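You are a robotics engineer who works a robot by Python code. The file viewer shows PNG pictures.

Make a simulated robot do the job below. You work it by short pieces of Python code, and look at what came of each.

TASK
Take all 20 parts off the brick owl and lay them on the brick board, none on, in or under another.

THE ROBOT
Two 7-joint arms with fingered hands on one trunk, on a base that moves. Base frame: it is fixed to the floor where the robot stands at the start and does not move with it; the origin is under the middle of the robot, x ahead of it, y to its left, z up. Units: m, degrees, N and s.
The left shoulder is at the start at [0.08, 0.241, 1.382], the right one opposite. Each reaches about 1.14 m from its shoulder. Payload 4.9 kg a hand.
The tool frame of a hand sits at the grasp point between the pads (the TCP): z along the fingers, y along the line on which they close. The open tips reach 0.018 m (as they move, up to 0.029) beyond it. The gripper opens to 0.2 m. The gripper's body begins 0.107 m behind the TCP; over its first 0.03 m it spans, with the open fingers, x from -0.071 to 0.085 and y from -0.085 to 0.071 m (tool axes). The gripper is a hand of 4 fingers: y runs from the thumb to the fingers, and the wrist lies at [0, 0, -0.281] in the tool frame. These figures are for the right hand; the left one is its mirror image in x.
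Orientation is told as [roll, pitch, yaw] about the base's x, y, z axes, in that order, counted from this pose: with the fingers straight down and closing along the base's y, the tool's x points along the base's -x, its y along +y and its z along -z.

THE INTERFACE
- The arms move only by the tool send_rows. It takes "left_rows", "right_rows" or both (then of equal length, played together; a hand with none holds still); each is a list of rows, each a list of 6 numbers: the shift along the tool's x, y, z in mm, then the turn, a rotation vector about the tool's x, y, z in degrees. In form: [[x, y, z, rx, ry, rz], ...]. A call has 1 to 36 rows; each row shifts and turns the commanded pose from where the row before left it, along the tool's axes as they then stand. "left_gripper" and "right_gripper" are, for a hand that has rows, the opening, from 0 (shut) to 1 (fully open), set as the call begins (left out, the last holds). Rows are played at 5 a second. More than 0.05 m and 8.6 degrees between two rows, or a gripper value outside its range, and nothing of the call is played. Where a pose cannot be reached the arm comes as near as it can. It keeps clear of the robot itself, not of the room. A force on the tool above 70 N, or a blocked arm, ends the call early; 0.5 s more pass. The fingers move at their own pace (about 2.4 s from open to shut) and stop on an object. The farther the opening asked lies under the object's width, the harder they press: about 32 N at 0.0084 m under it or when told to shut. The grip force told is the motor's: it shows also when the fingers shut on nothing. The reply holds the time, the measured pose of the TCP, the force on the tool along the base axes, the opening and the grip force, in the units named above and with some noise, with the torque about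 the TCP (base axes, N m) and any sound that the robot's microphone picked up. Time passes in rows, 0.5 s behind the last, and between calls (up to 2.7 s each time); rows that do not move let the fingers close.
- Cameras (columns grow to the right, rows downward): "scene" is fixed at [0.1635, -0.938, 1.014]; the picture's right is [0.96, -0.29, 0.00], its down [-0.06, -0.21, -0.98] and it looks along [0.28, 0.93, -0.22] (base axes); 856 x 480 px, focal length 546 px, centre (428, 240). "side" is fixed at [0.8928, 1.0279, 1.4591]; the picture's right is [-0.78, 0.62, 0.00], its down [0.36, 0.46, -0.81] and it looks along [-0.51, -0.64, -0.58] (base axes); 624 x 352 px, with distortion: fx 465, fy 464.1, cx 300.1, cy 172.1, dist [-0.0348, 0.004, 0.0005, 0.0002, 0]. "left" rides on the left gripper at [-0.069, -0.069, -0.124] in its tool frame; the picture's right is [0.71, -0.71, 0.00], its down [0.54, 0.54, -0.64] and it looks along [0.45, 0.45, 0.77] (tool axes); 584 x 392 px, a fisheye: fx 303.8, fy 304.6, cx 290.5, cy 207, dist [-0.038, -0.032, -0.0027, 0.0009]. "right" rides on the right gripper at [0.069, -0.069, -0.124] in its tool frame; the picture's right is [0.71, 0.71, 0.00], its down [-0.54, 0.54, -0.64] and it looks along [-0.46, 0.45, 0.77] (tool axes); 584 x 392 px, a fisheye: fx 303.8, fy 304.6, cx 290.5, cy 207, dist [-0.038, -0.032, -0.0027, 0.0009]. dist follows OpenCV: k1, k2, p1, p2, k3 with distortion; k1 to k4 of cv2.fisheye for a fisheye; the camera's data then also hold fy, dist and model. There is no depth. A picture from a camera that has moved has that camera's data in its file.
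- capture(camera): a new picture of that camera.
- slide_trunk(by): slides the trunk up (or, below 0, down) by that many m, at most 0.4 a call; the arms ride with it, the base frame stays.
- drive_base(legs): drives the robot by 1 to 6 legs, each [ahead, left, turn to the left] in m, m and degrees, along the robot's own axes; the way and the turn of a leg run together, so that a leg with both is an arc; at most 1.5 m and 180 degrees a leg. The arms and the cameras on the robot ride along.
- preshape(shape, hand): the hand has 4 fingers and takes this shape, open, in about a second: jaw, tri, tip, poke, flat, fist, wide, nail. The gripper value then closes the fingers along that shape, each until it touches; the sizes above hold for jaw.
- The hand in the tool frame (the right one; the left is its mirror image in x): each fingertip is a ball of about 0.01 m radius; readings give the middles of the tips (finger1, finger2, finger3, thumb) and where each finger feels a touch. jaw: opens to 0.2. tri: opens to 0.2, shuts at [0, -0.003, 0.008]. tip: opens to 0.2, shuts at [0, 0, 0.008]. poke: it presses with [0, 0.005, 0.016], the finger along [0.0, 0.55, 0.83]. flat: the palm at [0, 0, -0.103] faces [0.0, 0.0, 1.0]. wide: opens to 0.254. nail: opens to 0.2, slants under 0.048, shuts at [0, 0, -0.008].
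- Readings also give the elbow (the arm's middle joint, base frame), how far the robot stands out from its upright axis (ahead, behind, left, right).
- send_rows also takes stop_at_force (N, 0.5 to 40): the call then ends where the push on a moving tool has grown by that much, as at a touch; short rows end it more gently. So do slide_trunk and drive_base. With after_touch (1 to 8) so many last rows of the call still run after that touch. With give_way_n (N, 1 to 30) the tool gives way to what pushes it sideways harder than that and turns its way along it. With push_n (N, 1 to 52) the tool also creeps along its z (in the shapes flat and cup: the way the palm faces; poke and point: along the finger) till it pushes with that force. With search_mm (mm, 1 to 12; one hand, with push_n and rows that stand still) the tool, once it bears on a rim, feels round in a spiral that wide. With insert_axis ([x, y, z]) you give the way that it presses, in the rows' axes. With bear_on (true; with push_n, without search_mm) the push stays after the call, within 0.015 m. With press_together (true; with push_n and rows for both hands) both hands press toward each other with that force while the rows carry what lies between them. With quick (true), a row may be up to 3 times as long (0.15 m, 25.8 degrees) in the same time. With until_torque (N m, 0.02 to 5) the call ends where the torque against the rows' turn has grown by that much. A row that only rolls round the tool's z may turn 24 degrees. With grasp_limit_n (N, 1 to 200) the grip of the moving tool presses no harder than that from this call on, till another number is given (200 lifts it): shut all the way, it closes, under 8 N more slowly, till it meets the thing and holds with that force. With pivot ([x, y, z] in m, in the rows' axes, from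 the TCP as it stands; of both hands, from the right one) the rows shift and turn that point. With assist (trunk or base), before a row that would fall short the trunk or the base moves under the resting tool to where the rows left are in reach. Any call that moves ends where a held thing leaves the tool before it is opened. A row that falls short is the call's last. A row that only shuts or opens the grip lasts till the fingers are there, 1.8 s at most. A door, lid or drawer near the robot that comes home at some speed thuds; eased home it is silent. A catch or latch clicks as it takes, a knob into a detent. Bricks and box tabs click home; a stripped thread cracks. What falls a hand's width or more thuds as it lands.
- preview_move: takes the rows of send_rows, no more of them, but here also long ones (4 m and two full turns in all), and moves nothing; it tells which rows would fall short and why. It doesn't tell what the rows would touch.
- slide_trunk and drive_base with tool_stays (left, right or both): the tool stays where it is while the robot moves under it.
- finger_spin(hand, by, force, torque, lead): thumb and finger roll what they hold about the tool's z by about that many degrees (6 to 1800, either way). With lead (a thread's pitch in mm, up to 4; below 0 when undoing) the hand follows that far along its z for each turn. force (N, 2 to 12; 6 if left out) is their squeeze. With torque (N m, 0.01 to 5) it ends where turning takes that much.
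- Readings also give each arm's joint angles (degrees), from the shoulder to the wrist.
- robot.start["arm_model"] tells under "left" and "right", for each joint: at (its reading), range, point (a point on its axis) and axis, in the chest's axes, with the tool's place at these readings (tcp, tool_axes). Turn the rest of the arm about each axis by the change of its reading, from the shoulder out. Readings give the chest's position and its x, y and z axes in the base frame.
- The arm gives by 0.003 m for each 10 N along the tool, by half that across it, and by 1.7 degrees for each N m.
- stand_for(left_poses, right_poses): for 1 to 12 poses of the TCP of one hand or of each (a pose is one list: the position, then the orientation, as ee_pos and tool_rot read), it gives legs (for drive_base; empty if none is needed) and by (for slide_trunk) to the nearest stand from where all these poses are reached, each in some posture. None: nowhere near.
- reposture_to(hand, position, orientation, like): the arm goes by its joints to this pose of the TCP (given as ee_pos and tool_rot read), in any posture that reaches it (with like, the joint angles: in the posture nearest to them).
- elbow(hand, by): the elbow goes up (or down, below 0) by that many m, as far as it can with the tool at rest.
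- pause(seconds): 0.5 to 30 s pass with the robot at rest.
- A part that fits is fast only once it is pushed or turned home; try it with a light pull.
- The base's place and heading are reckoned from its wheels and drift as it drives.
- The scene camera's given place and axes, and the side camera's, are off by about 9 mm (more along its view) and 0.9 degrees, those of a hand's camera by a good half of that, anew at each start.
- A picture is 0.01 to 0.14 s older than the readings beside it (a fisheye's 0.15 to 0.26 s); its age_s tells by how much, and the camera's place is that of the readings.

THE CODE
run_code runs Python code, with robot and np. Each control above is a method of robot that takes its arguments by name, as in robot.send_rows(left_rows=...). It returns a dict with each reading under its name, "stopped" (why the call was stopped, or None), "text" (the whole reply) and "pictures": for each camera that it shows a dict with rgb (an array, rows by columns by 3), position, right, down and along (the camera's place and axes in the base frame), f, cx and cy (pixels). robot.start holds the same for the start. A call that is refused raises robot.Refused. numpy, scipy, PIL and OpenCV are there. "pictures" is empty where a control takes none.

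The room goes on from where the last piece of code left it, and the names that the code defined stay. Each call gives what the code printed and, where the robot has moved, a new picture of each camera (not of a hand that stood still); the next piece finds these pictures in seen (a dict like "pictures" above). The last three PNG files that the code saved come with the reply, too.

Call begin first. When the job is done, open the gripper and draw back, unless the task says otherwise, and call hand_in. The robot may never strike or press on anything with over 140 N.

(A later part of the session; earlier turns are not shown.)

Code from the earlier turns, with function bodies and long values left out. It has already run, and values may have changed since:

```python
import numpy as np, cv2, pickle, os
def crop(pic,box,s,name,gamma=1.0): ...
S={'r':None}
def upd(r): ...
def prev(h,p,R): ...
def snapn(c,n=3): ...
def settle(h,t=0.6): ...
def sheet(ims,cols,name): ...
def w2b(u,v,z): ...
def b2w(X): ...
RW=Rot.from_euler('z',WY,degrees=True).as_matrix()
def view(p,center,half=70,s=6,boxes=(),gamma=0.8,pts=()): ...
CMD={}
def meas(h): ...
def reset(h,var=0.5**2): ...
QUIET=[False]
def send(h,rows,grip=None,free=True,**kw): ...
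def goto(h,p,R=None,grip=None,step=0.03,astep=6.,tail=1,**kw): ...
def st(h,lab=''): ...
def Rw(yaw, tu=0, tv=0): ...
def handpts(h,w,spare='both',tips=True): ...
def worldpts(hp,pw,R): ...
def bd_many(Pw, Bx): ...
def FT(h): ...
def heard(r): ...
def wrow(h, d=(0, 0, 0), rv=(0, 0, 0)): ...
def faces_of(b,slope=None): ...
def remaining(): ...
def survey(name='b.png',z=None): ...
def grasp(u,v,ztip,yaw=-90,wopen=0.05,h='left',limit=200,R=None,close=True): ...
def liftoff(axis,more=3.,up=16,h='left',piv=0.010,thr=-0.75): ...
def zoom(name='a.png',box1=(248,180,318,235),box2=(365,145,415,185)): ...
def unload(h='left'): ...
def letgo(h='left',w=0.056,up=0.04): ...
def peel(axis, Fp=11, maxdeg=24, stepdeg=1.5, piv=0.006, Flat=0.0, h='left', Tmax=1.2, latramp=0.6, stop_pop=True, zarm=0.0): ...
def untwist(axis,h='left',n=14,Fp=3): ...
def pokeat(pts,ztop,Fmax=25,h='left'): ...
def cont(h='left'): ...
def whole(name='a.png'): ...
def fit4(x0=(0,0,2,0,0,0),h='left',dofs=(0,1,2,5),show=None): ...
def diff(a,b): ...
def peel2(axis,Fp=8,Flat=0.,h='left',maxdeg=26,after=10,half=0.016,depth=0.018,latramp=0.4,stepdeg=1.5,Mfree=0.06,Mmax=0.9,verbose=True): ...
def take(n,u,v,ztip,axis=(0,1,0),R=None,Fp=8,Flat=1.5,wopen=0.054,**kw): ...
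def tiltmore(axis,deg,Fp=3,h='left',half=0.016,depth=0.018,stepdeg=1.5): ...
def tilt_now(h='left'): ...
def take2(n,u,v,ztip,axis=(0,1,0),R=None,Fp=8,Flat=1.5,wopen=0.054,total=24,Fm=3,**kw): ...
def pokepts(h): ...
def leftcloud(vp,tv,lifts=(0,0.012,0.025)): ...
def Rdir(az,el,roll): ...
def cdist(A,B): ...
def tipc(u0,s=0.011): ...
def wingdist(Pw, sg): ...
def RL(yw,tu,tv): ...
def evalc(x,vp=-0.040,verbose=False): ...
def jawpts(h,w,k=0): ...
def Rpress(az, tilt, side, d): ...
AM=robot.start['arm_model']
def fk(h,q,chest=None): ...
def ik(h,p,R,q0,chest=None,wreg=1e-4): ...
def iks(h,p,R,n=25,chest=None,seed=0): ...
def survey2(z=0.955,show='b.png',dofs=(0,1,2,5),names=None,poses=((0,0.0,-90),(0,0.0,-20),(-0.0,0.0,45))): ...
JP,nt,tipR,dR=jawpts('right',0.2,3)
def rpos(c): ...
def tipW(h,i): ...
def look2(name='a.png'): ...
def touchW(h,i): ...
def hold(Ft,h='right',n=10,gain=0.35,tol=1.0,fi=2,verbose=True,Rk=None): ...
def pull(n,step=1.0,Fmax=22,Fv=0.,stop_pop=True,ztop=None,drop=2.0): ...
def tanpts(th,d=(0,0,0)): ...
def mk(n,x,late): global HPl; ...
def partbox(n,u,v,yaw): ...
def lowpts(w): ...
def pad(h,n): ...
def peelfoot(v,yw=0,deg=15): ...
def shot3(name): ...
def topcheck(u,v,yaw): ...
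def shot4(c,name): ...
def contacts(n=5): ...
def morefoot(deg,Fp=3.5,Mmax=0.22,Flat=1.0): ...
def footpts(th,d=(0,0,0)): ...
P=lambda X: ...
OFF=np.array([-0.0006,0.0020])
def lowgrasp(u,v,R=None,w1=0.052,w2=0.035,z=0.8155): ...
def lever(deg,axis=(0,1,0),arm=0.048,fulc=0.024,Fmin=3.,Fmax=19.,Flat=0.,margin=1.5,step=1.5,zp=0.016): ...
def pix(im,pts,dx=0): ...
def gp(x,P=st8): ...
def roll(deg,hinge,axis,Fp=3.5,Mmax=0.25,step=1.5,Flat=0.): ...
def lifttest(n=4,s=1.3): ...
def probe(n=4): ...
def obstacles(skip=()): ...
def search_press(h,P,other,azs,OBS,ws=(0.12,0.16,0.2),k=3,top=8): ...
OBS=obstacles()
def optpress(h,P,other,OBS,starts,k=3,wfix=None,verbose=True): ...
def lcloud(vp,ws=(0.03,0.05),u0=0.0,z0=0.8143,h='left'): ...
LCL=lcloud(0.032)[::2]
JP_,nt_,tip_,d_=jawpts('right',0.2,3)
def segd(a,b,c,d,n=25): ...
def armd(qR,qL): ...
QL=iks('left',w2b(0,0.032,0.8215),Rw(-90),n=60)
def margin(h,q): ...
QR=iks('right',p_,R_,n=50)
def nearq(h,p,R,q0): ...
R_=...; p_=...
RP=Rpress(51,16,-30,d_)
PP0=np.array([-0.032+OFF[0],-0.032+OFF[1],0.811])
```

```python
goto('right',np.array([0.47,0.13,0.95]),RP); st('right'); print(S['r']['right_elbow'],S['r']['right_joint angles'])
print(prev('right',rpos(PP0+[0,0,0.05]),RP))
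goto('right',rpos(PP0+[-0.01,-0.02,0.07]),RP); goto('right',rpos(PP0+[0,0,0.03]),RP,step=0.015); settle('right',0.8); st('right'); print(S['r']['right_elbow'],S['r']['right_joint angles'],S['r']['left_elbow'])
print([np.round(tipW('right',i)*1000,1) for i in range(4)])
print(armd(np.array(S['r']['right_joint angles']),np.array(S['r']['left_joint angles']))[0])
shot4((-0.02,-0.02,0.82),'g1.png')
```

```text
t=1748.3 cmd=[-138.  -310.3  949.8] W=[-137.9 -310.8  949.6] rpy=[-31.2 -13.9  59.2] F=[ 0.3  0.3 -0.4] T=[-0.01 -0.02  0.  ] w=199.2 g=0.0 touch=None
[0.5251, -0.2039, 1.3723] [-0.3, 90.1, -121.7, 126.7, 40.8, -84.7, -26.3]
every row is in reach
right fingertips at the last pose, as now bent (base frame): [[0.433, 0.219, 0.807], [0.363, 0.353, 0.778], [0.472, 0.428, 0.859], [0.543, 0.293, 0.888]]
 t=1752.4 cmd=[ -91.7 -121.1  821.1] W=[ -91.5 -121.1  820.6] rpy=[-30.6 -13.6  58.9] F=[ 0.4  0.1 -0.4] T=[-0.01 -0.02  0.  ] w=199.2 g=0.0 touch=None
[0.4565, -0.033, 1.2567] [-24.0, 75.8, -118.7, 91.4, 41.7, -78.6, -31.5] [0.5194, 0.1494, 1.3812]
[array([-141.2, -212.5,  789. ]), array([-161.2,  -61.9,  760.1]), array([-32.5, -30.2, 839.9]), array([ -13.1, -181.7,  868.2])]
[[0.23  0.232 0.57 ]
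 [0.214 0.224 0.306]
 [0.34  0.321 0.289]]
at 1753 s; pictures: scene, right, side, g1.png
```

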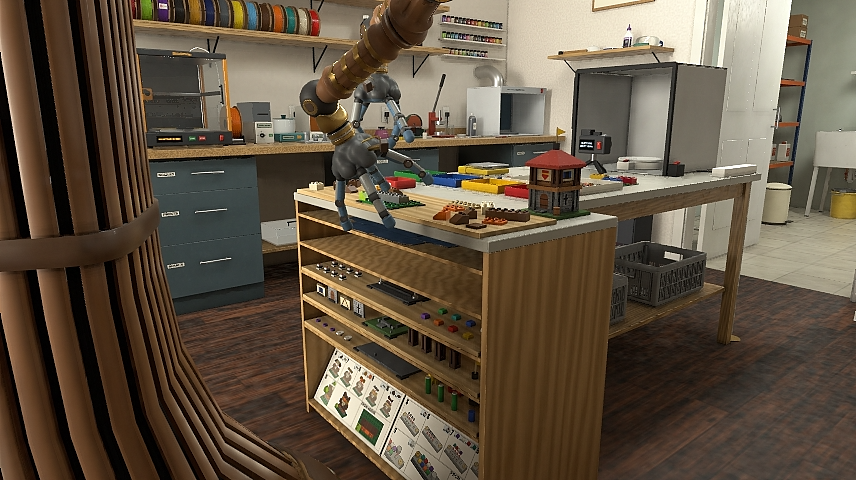

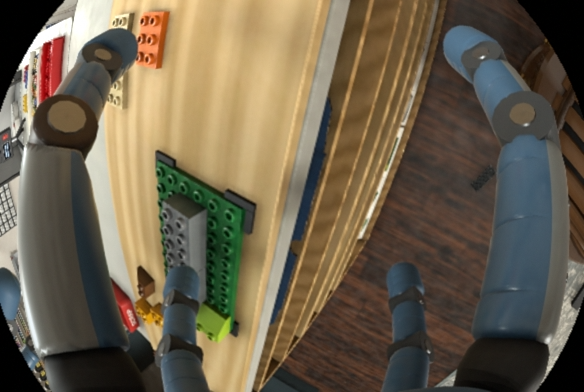

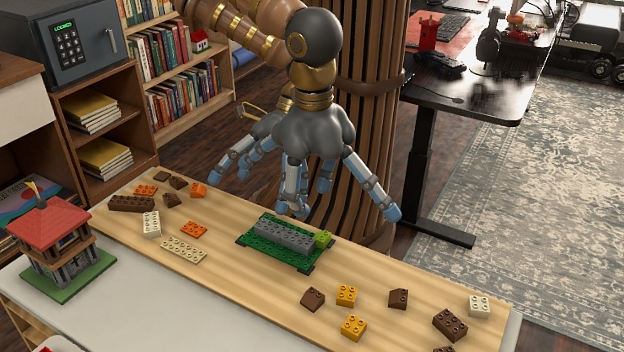

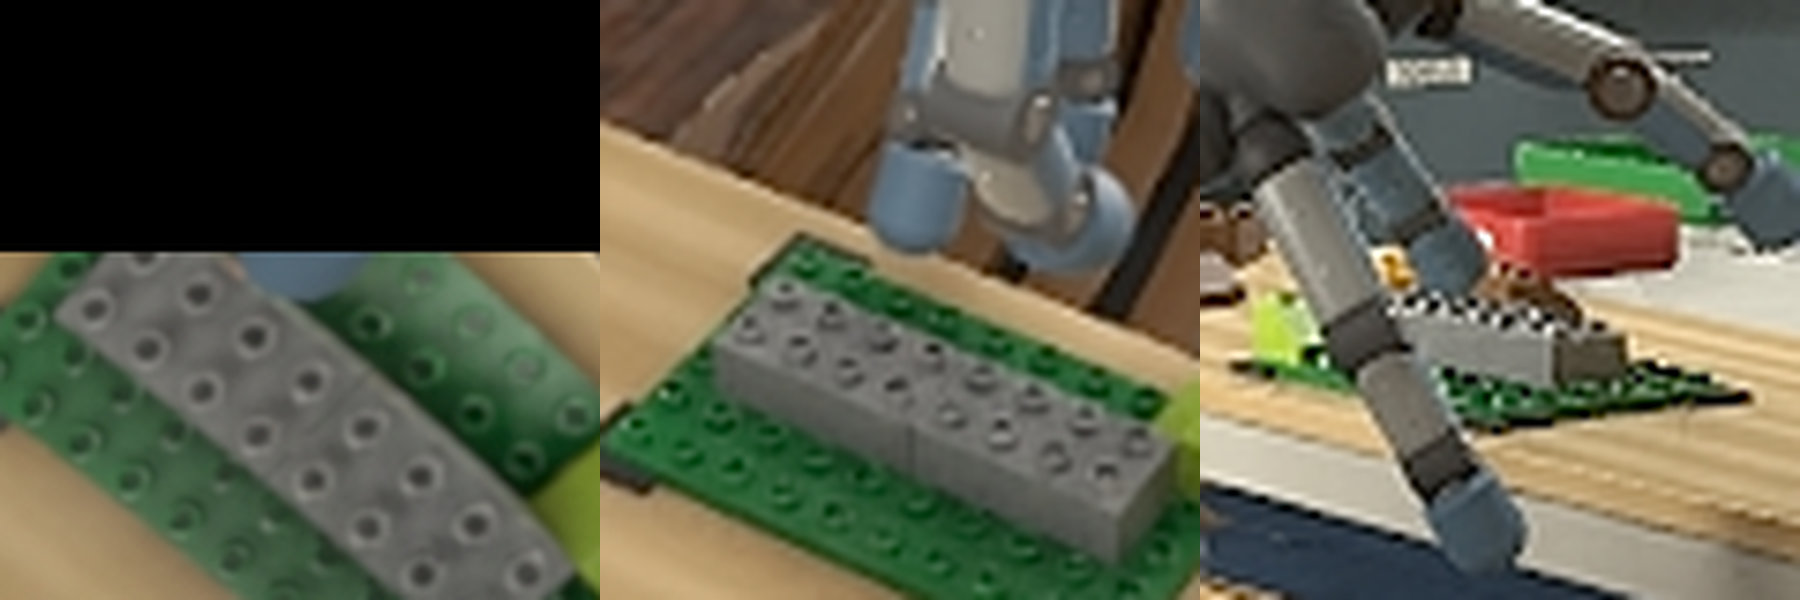

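```python
goto('right',rpos(PP0+[0,0,0.012]),RP,step=0.008,stop_at_force=3)
r=send('right',[wrow('right',(0,0,-1.2))]*16,stop_at_force=2); st('right'); print(np.round(tipW('right',2)*1000,1),touchW('right',2))
if r['stopped']:
    hold((0,0,6)); hold((0,0,14))
    for i in range(3): settle('right',0.5); print(np.round(FT('right')[0],1),np.round(tipW('right',2)*1000,1),[touchW('right',k) for k in range(4)])
shot4((-0.02,-0.02,0.81),'g2.png')
```

```text
t=1757.6 cmd=[ -92.1 -121.1  783.9] W=[ -94.3 -121.2  784.7] rpy=[-31.2 -14.6  59.7] F=[-8.3 -5.5 13.7] T=[ 1.54 -0.89  0.78] w=199.2 g=0.0 touch=None
[-34.8 -29.3 807.5] None
at 1758 s; pictures: scene, right, side, g2.png
```

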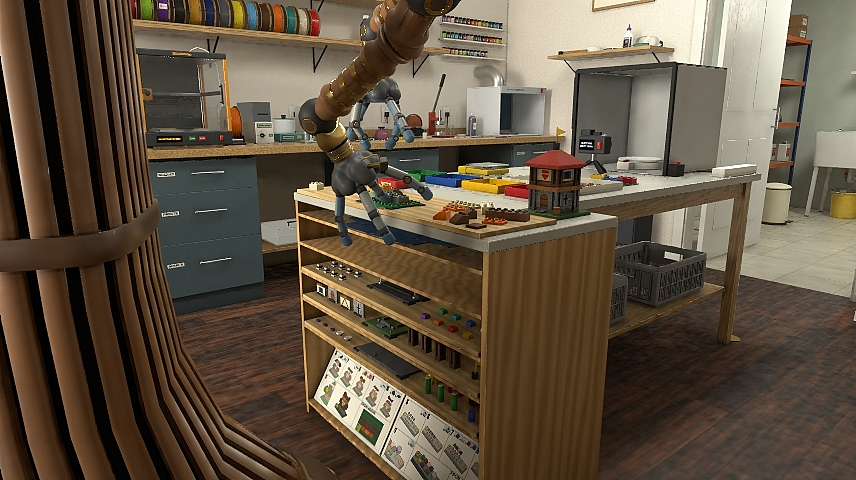

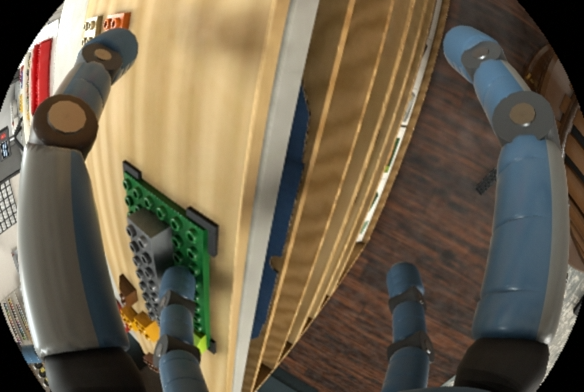

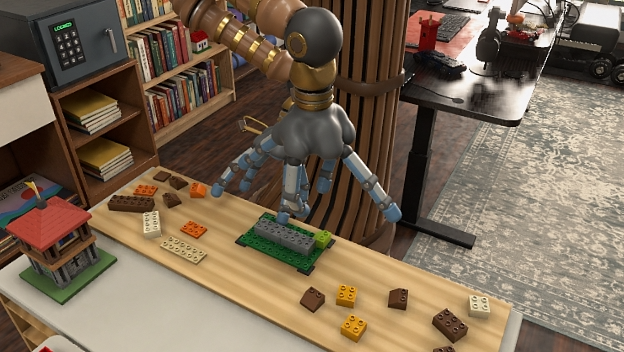

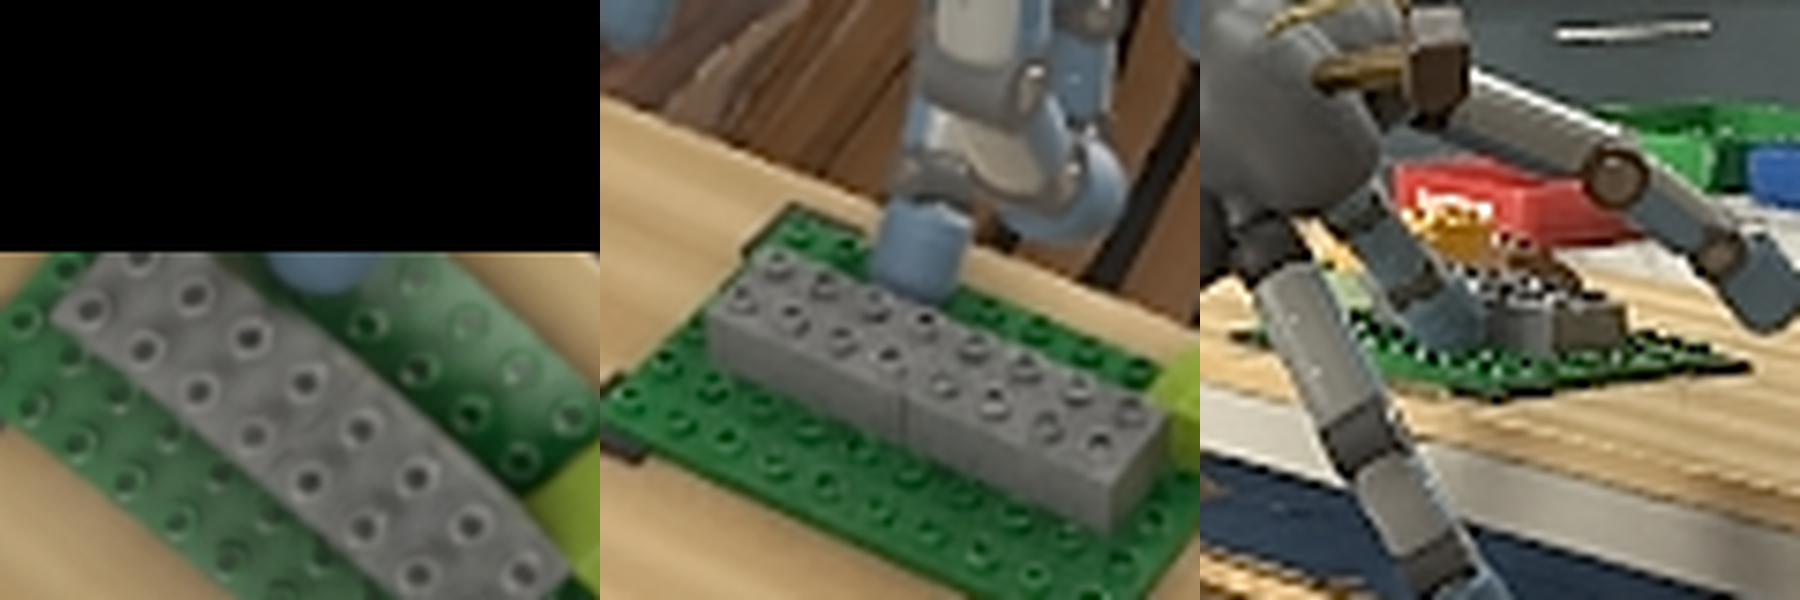

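```python
for i in range(5): r=settle('right',0.5); print(np.round(FT('right')[0],1),np.round(FT('right')[1],2),np.round(tipW('right',2)*1000,1),[touchW('right',k) for k in range(4)],heard(r))
print(r['text'])
ims=[]
for i in range(3):
    s1=snapn('side',1); s2=snapn('scene',1); q=snapn('right',1)
    ims+=[view(s1,w2b(-0.0,-0.0,0.81),55,5.4),view(s2,w2b(-0.0,-0.0,0.81),40,7.5),crop(q,(100,140,260,300),3.75,None)]
    settle('right',0.5)
sheet(ims,3,'g3.png')
```

```text
[-2.6 -1.8  5.6] [ 0.99 -0.66  0.45] [-34.5 -30.5 807.8] [None, None, None, None] []
[-2.2 -1.6  5.1] [ 0.15 -0.1  -0.12] [-34.5 -30.5 807.8] [None, None, None, None] []
[-2.1 -1.9  5.4] [ 0.72 -0.52  0.23] [-34.5 -30.5 807.8] [None, None, None, None] []
[-2.5 -1.2  5.6] [ 0.22 -0.06 -0.13] [-34.5 -30.5 807.8] [None, None, None, None] []
[-2.5 -1.5  5.5] [ 0.81 -0.57  0.24] [-34.6 -30.5 807.7] [None, None, None, None] []
time_s: 1760.7
left_ee_pos: [0.4758, 0.5386, 0.9496]
left_tool_rot: [-0.2, 0.2, -69.4]
left_contact_force: [0.4, -0.1, 0.8]
left_mean force: [-0.25, 0.17, 0.22]
left_wrist_torque: [-0.01, 0.02, -0.02]
left_grip_width: 0.0463
left_grasp_force: 0.0
left_shape: tip
left_fingertips: [[-0.1461, 0.0, -0.0134], [0.0006, 0.0331, 0.008], [0.1466, -0.0003, -0.0128], [-0.0001, -0.0326, 0.0081]]
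left_joint angles: [-16.4, 91.5, 112.0, 118.1, -80.5, -69.8, -82.5]
left_elbow: [0.5196, 0.1507, 1.3808]
right_ee_pos: [0.4457, 0.3209, 0.7847]
right_tool_rot: [-31.2, -14.7, 79.8]
right_contact_force: [-2.7, -3.2, 8.1]
right_mean force: [-1.83, -2.25, 5.47]
right_wrist_torque: [0.96, -0.25, 0.24]
right_grip_width: 0.1992
right_grasp_force: 0.0
right_shape: jaw
right_fingertips: [[0.1085, -0.0008, 0.0077], [-0.0001, 0.1093, 0.0077], [-0.1116, -0.0015, 0.0073], [-0.0001, -0.1097, 0.0079]]
right_joint angles: [-25.1, 73.2, -120.8, 88.4, 38.5, -76.0, -29.8]
right_elbow: [0.4479, -0.0327, 1.2354]
trunk travel left (down, up): [-0.403, 0.437]
robot x, y, heading: [0.0017, 0.0004, 0.3]
stands out: [0.596, 0.3, 0.692, 0.343]
chest position: [0.0059, 0.0022, 1.3862]
chest axes: [[1.0, 0.0, -0.0039], [0.0, 1.0, -0.0016], [0.0039, 0.0016, 1.0]]
at 1762 s; pictures: scene, side, g3.png
```

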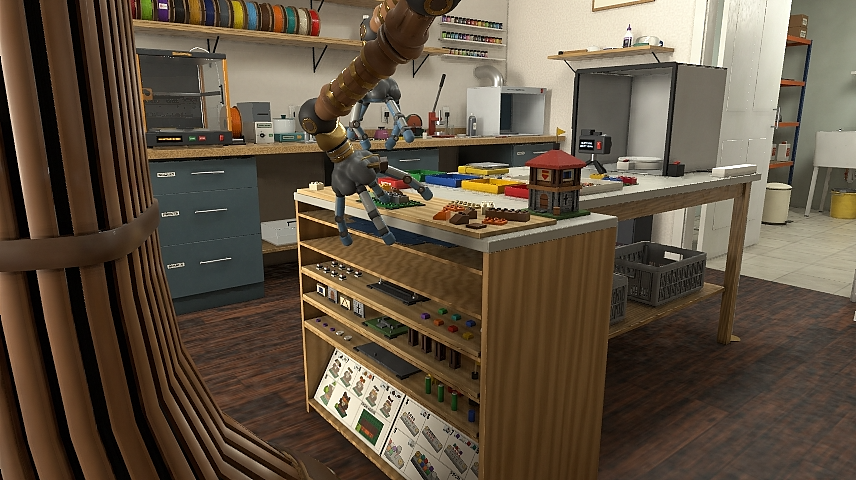

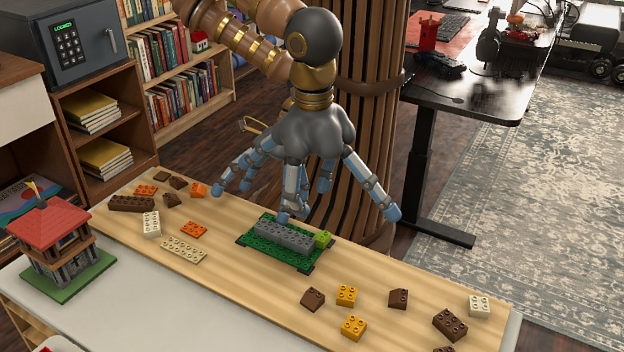

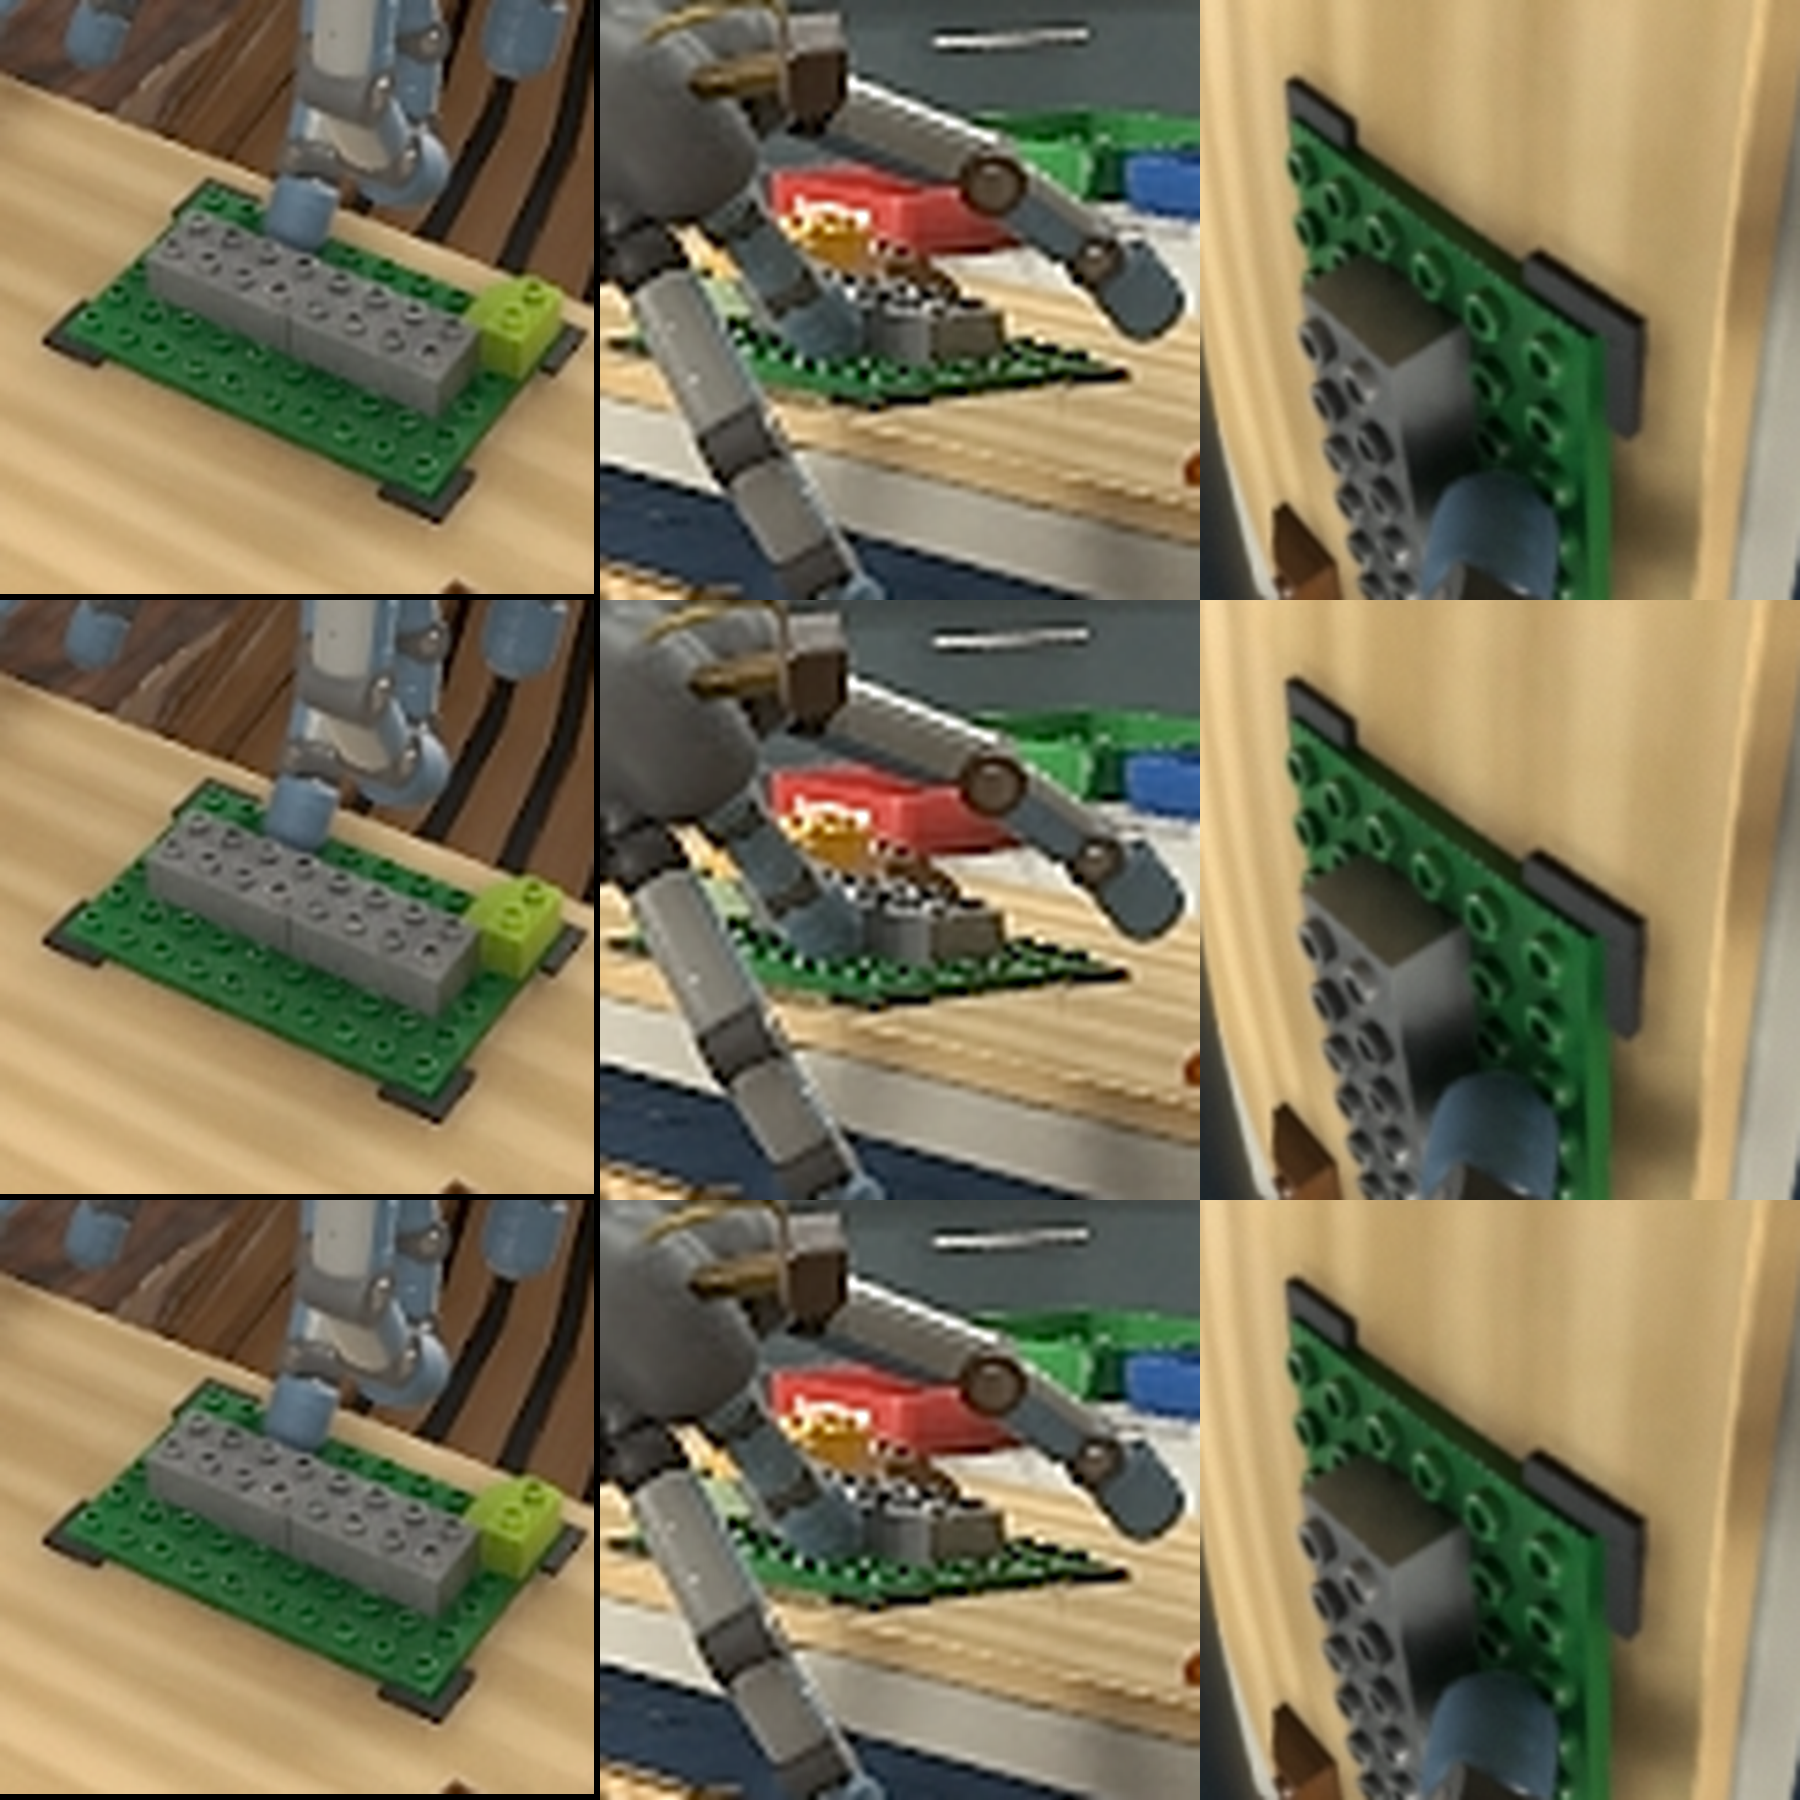

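```python
QUIET[0]=True
for i in range(8):
    r=send('right',[wrow('right',(-0.25,-0.1,2.0))]+[[0]*6]*2,free=False); print(np.round(FT('right')[0],1),np.round(tipW('right',2)*1000,1),touchW('right',2),heard(r))
QUIET[0]=False; reset('right')
goto('right',rpos(PP0+[0,0,0.04]),RP,step=0.008); settle('right',0.6)
s1=snapn('side',2); s2=snapn('scene',2); q=snapn('right',2)
sheet([view(s1,w2b(-0.0,-0.0,0.81),55,5.4),view(s2,w2b(-0.0,-0.0,0.81),40,7.5),crop(q,(130,140,290,300),3.75,None)],3,'g4.png')
```

```text
[-1.9 -1.4  4.4] [-32.7 -30.5 808.3] None []
[-1.3 -0.9  2.9] [-34.5 -28.7 809.5] None []
[-1.3 -0.9  1.9] [-35.6 -29.6 810.6] None []
[-0.   0.6  0.4] [-34.3 -29.8 810.2] None []
[-0.2  0.5 -0.4] [-34.6 -30.1 813.6] None []
[ 0.2 -0.2  0.6] [-35.6 -30.  815.1] None []
[ 0.  -0.4  0.2] [-34.5 -31.1 817.9] None []
[-0.2  0.2 -0.1] [-36.3 -30.9 819.2] None []
at 1770 s; pictures: scene, right, side, g4.png
```

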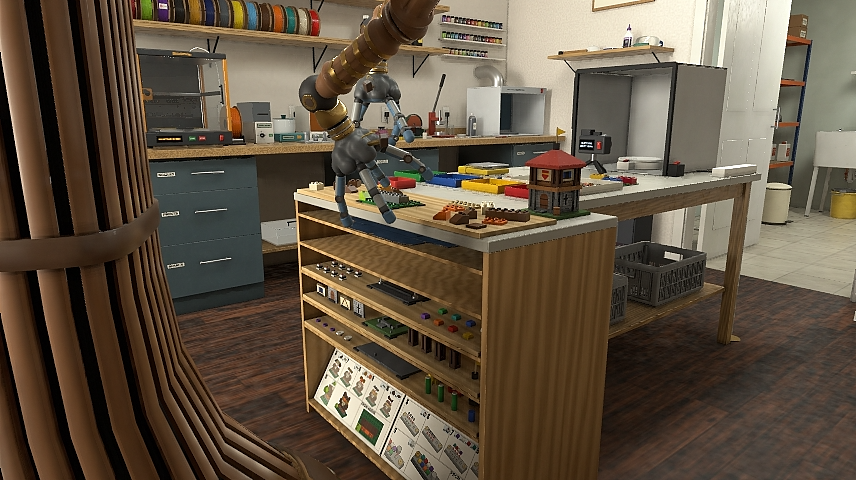

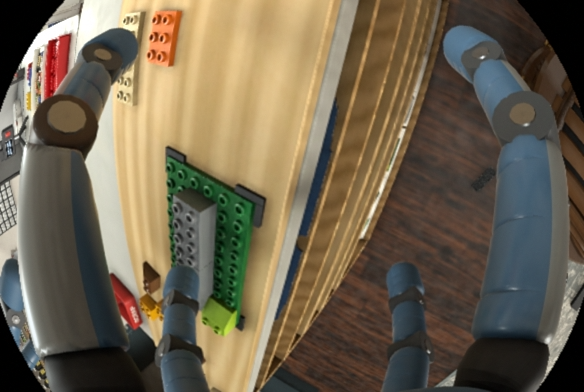

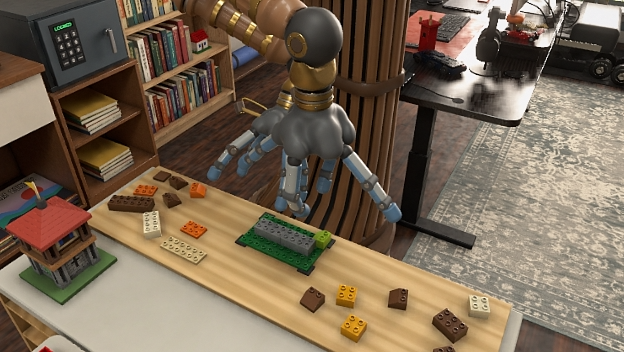

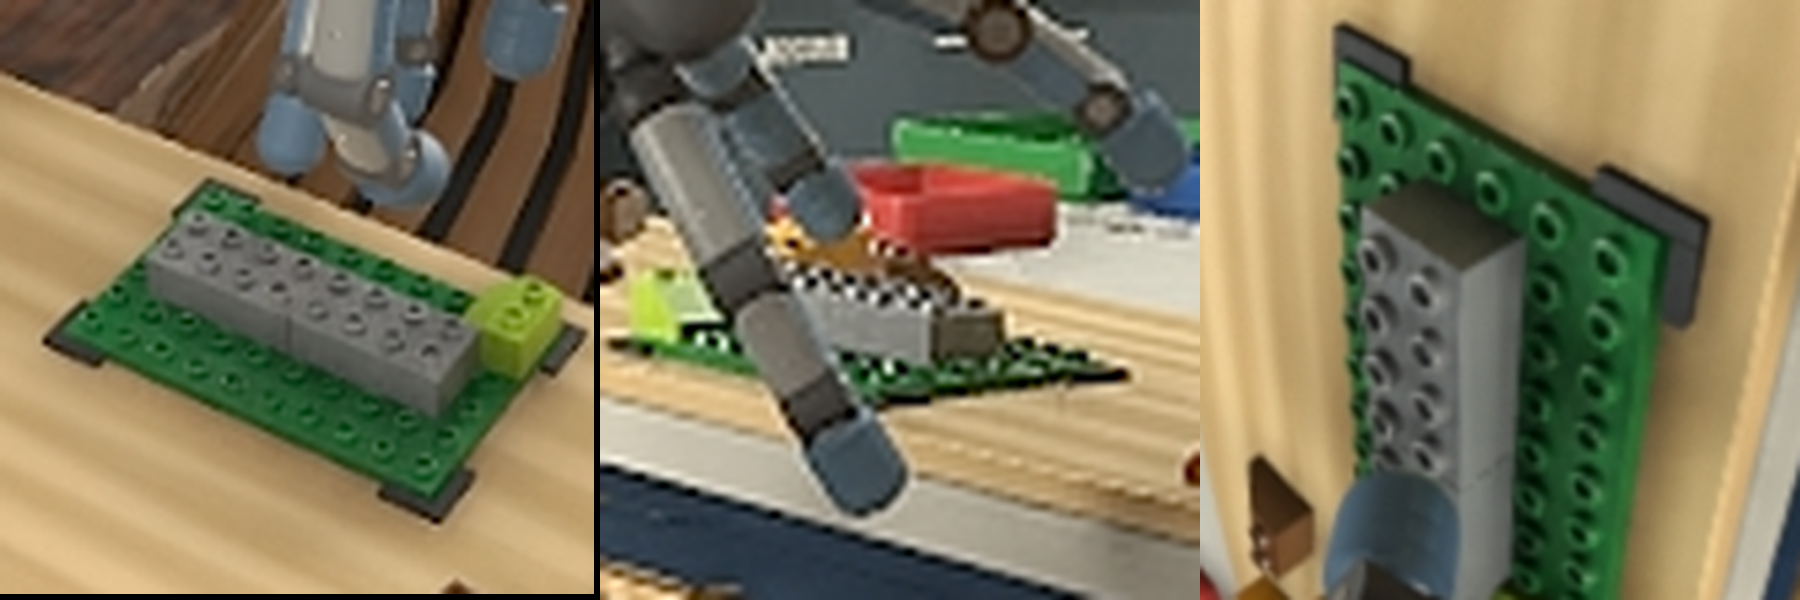

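```python
RP=Rpress(32,25,-29,d_); PP0=np.array([0+OFF[0],-0.032+OFF[1],0.830])
def presscheck(h,P,R,other,OBS,w=0.2,k=3):
    JP_,nt_,tip,d=jawpts(h,w,k); Q=worldpts(JP_,P-RW.T@R@tip,R); dist=np.linalg.norm(Q[:,:3]-P,axis=1)
    return round(cdist(Q,other)*1000,1), round(bd_many(Q[dist>0.045][None],OBS).min()*1000,1)
LCnow=worldpts(np.vstack([handpts('left',0.046),[[0,0,-.281,.06]]]),b2w(CMD['left']['p']),CMD['left']['R'])
print(presscheck('right',PP0,RP,LCL,OBS),presscheck('right',PP0+[0,0,0.025],RP,LCnow,OBS))
goto('right',rpos(PP0+[-0.015,0,0.025]),RP,step=0.012,astep=3)
goto('right',rpos(PP0+[0,0,0.010]),RP,step=0.008,stop_at_force=3); settle('right',0.6); print(np.round(tipW('right',2)*1000,1))
r=send('right',[wrow('right',(0,0,-1.0))]*13,stop_at_force=2); st('right'); print(np.round(tipW('right',2)*1000,1),touchW('right',2))
if r['stopped']:
    hold((0,0,6)); hold((0,0,17))
for i in range(3): settle('right',0.5); print(np.round(FT('right')[0],1),np.round(FT('right')[1],2),np.round(tipW('right',2)*1000,1),[touchW('right',k) for k in range(4)])
print([np.round(tipW('right',i)*1000,1) for i in range(4)])
shot4((0,0,0.81),'g5.png')
```

```text
(np.float64(15.1), np.float64(27.2)) (np.float64(48.7), np.float64(27.2))
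[  0.6 -29.1 839.6]
 t=1775.9 cmd=[ -77.6 -100.3  792.5] W=[-77.3 -99.3 792.6] rpy=[-31.2 -21.7  44.5] F=[ 0.  -1.1  1. ] T=[ 0.12 -0.11 -0.01] w=199.2 g=0.1 touch=[None, None, [-110.9, 5.5, 12.7], None]
[  1.2 -28.7 827.8] [  1.2 -24.9 820.8]
[-0.5 -0.3  1. ] [ 0.1  -0.1  -0.03] [  0.7 -30.2 827.9] [None, None, array([  0.7, -25. , 820.9]), None]
[-0.5  0.   1.8] [ 0.16 -0.11  0.01] [ -0.4 -30.8 827.1] [None, None, array([  0.9, -25.4, 821.3]), None]
[ 0.4 -0.3  1.9] [ 0.15 -0.18 -0.02] [ -0.  -29.9 827.7] [None, None, array([  2.5, -24.3, 822. ]), None]
[array([-144.4, -172.9,  746.4]), array([-123.2,  -20.2,  734.1]), array([ -0. , -29.9, 827.7]), array([ -22.3, -183.5,  839.4])]
at 1778 s; pictures: scene, right, side, g5.png
```

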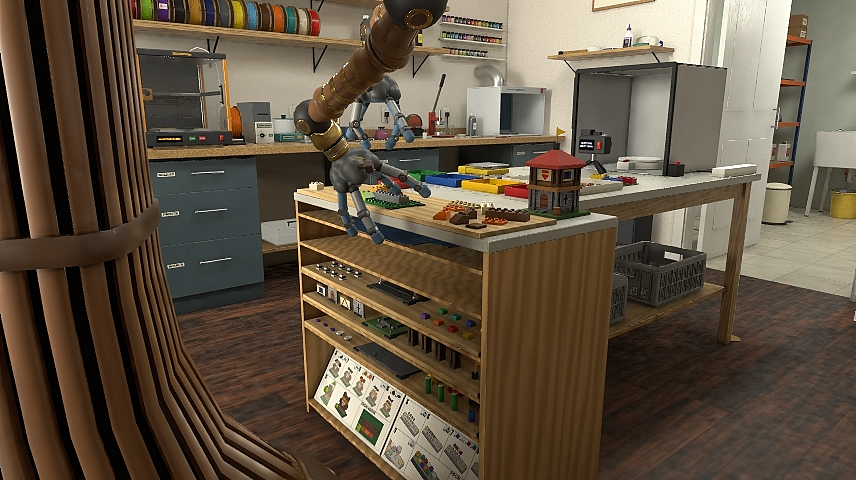

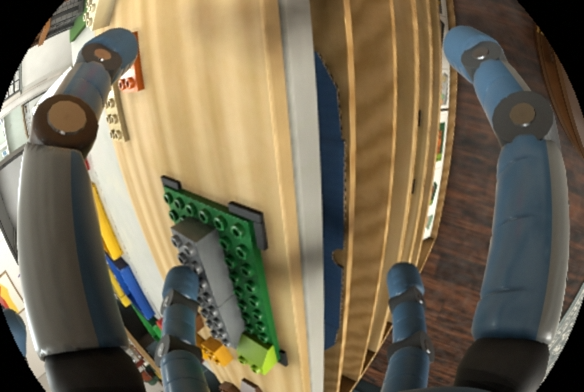

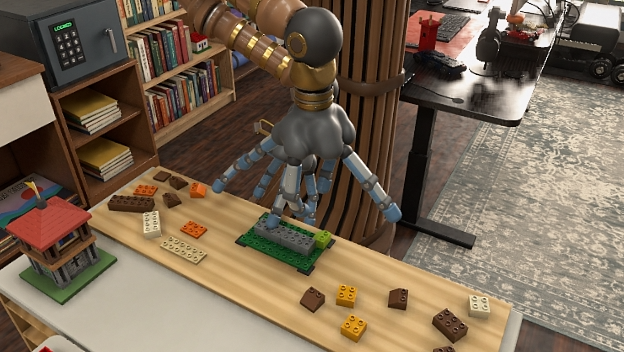

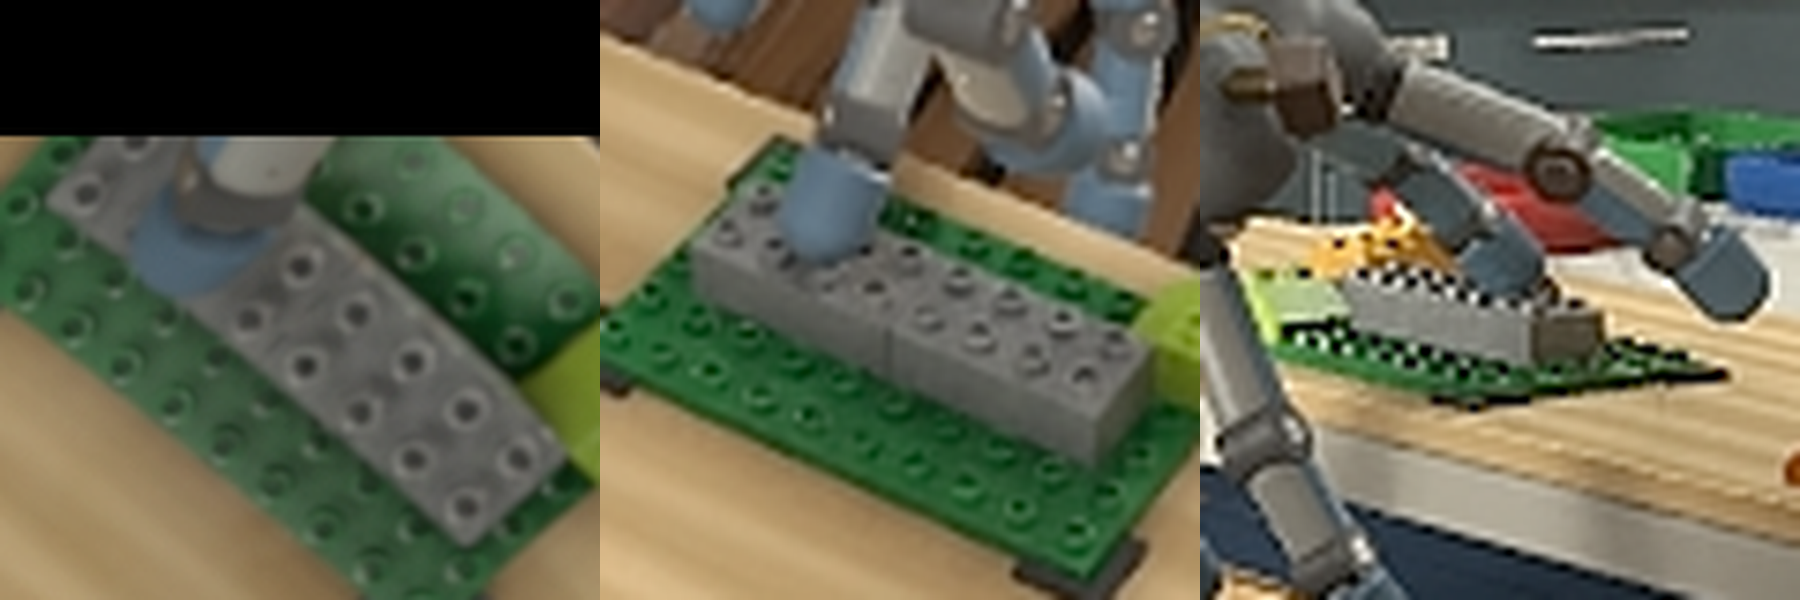

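```python
hold((0,0,7)); hold((0,0,17))
for i in range(3): settle('right',0.5); print(np.round(FT('right')[0],1),np.round(FT('right')[1],2),np.round(tipW('right',2)*1000,1),[touchW('right',k) for k in range(4)])
print([np.round(tipW('right',i)*1000,1) for i in range(4)]); st('right')
shot4((0,0,0.81),'g6.png')
```

```text
hold [-0.1 -1.   3.5] [ -0.8 -28.3 828.5] [  3.  -22.6 822.3] [] 
  hold [ 0.5 -0.7  3.9] [  2.3 -29.  827. ] [  5.2 -22.3 820.6] [] 
  hold [-0.4 -1.4  5.7] [ -0.7 -29.4 827. ] [  5.8 -22.9 821.8] [] 
  hold [-0.2 -0.5  5.9] [  0.1 -29.3 826.7] [  5.1 -22.7 822.1] [] 
  hold [0.2 0.4 6.9] [ -0.9 -30.1 826.9] [  4.3 -22.6 821.5] [] 
  hold [-0.1  0.   9.2] [  0.6 -30.1 827.1] [  4.8 -22.6 822.3] [] 
  hold [-0.5 -0.3 11.3] [ -0.2 -30.2 827.3] [  6.  -22.2 821.5] [] 
  hold [ 0.2 -0.5 12.8] [  0.4 -29.6 826.2] [  5.6 -20.9 821.4] [] 
  hold [ 0.3 -0.2 14. ] [ -0.6 -29.3 828. ] [  5.8 -22.2 822.5] [] 
  hold [ 0.5  0.1 16.3] [  0.3 -30.1 827.4] [  5.2 -23.  821.3] [] 
[ 0.6  0.4 16. ] [ 1.29 -1.33 -0.03] [ -1.3 -29.6 826.7] [None, None, array([  5. , -23.1, 821.4]), None]
[ 1.   0.3 16.4] [ 1.31 -1.35 -0.01] [ -1.  -29.8 827. ] [None, None, array([  5.2, -22.4, 821.2]), None]
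[ 1.2  0.4 17.3] [ 1.32 -1.38 -0.03] [ -1.  -29.8 827.1] [None, None, array([  4.9, -21.9, 820.7]), None]
[array([-143.8, -173. ,  744.1]), array([-123.2,  -20.2,  732.1]), array([ -1. , -29.8, 827.1]), array([ -22.6, -183.3,  838.1])]
 t=1788.9 cmd=[ -78.9 -102.8  784.5] W=[ -77.7 -100.5  791.1] rpy=[-31.6 -22.4  44.9] F=[ 1.2  0.4 17.3] T=[ 1.32 -1.38 -0.03] w=199.2 g=0.2 touch=[None, None, [-116.7, 6.3, 15.1], None]
at 1789 s; pictures: scene, side, g6.png
```

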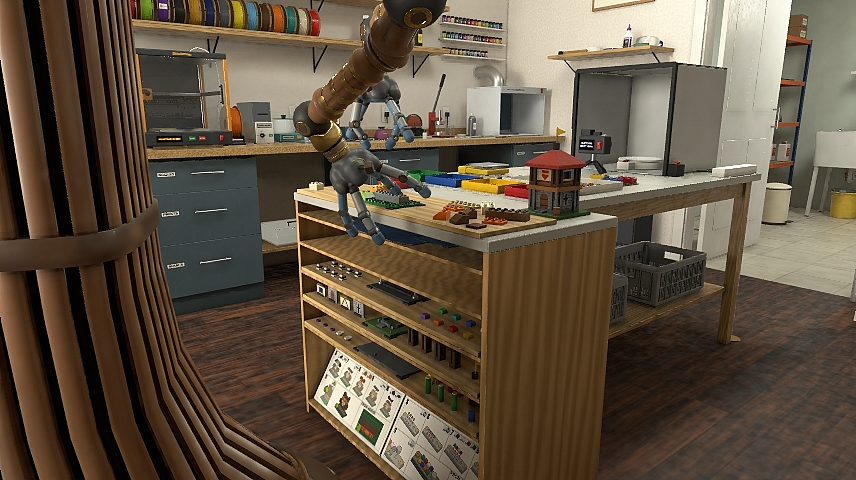

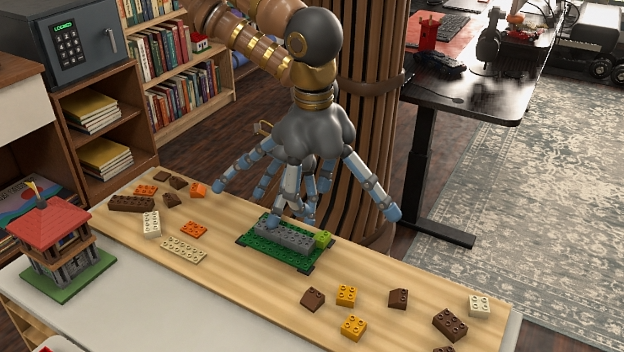

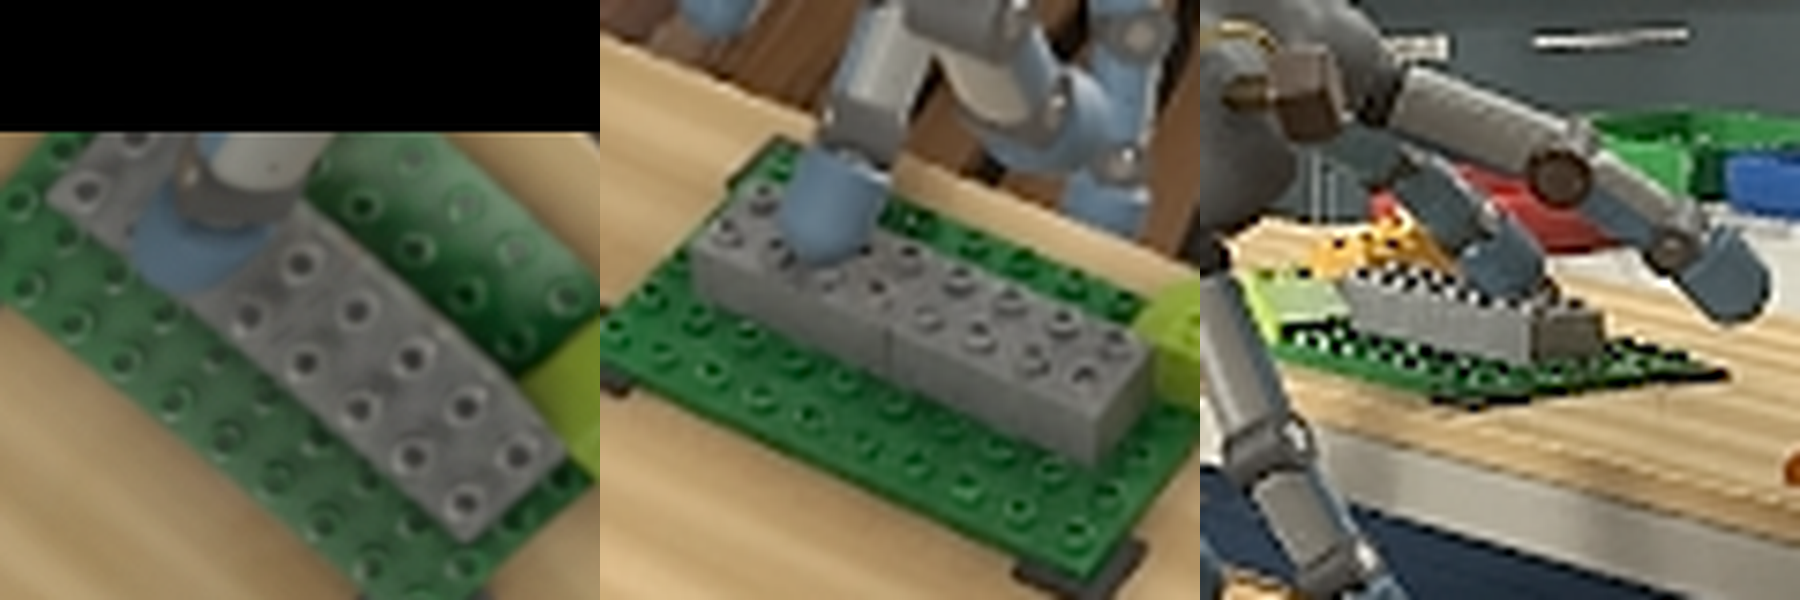

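```python
U0,V0=OFF[0],0.032+OFF[1]
def downto(u,v,ztip,R,w,steps=(0.06,0.035,0.02,0.012,0.008,0.005,0.002,0)):
    p=w2b(u,v,ztip)-R[:,2]*0.008
    for i,d in enumerate(steps):
        r=goto('left',p+[0,0,d],R,step=0.012,grip=w/0.2 if i==0 else None,stop_at_force=3)
        if r['stopped']: st('left','touched on the way'); return False
    settle('left',0.6); st('left','at'); return True
goto('left',w2b(U0,V0,0.94),Rw(-90),step=0.015)
ok=downto(U0,V0,0.8143,Rw(-90),0.046)
print('R',np.round(FT('right')[0],1),np.round(tipW('right',2)*1000,1),'L tips',np.round(tipW('left',1)*1000,1),np.round(tipW('left',3)*1000,1)); print(S['r']['left_elbow'],S['r']['right_elbow'])
shot4((0,0.02,0.81),'g7.png')
```

```text
at t=1800.6 cmd=[ -0.6  34.  822.4] W=[ -0.7  34.1 823.1] rpy=[  0.   -0.1 -90.3] F=[-0.   0.1 -0.2] T=[ 0.02 -0.01 -0.02] w=46.3 g=0.1 touch=None
R [ 1.6  1.2 17.8] [ -0.7 -28.6 828. ] L tips [ 32.4  34.6 815.1] [-33.3  34.2 815. ]
[0.5075, 0.1325, 1.3027] [0.4247, -0.0057, 1.2212]
at 1801 s; pictures: scene, left, side, g7.png
```

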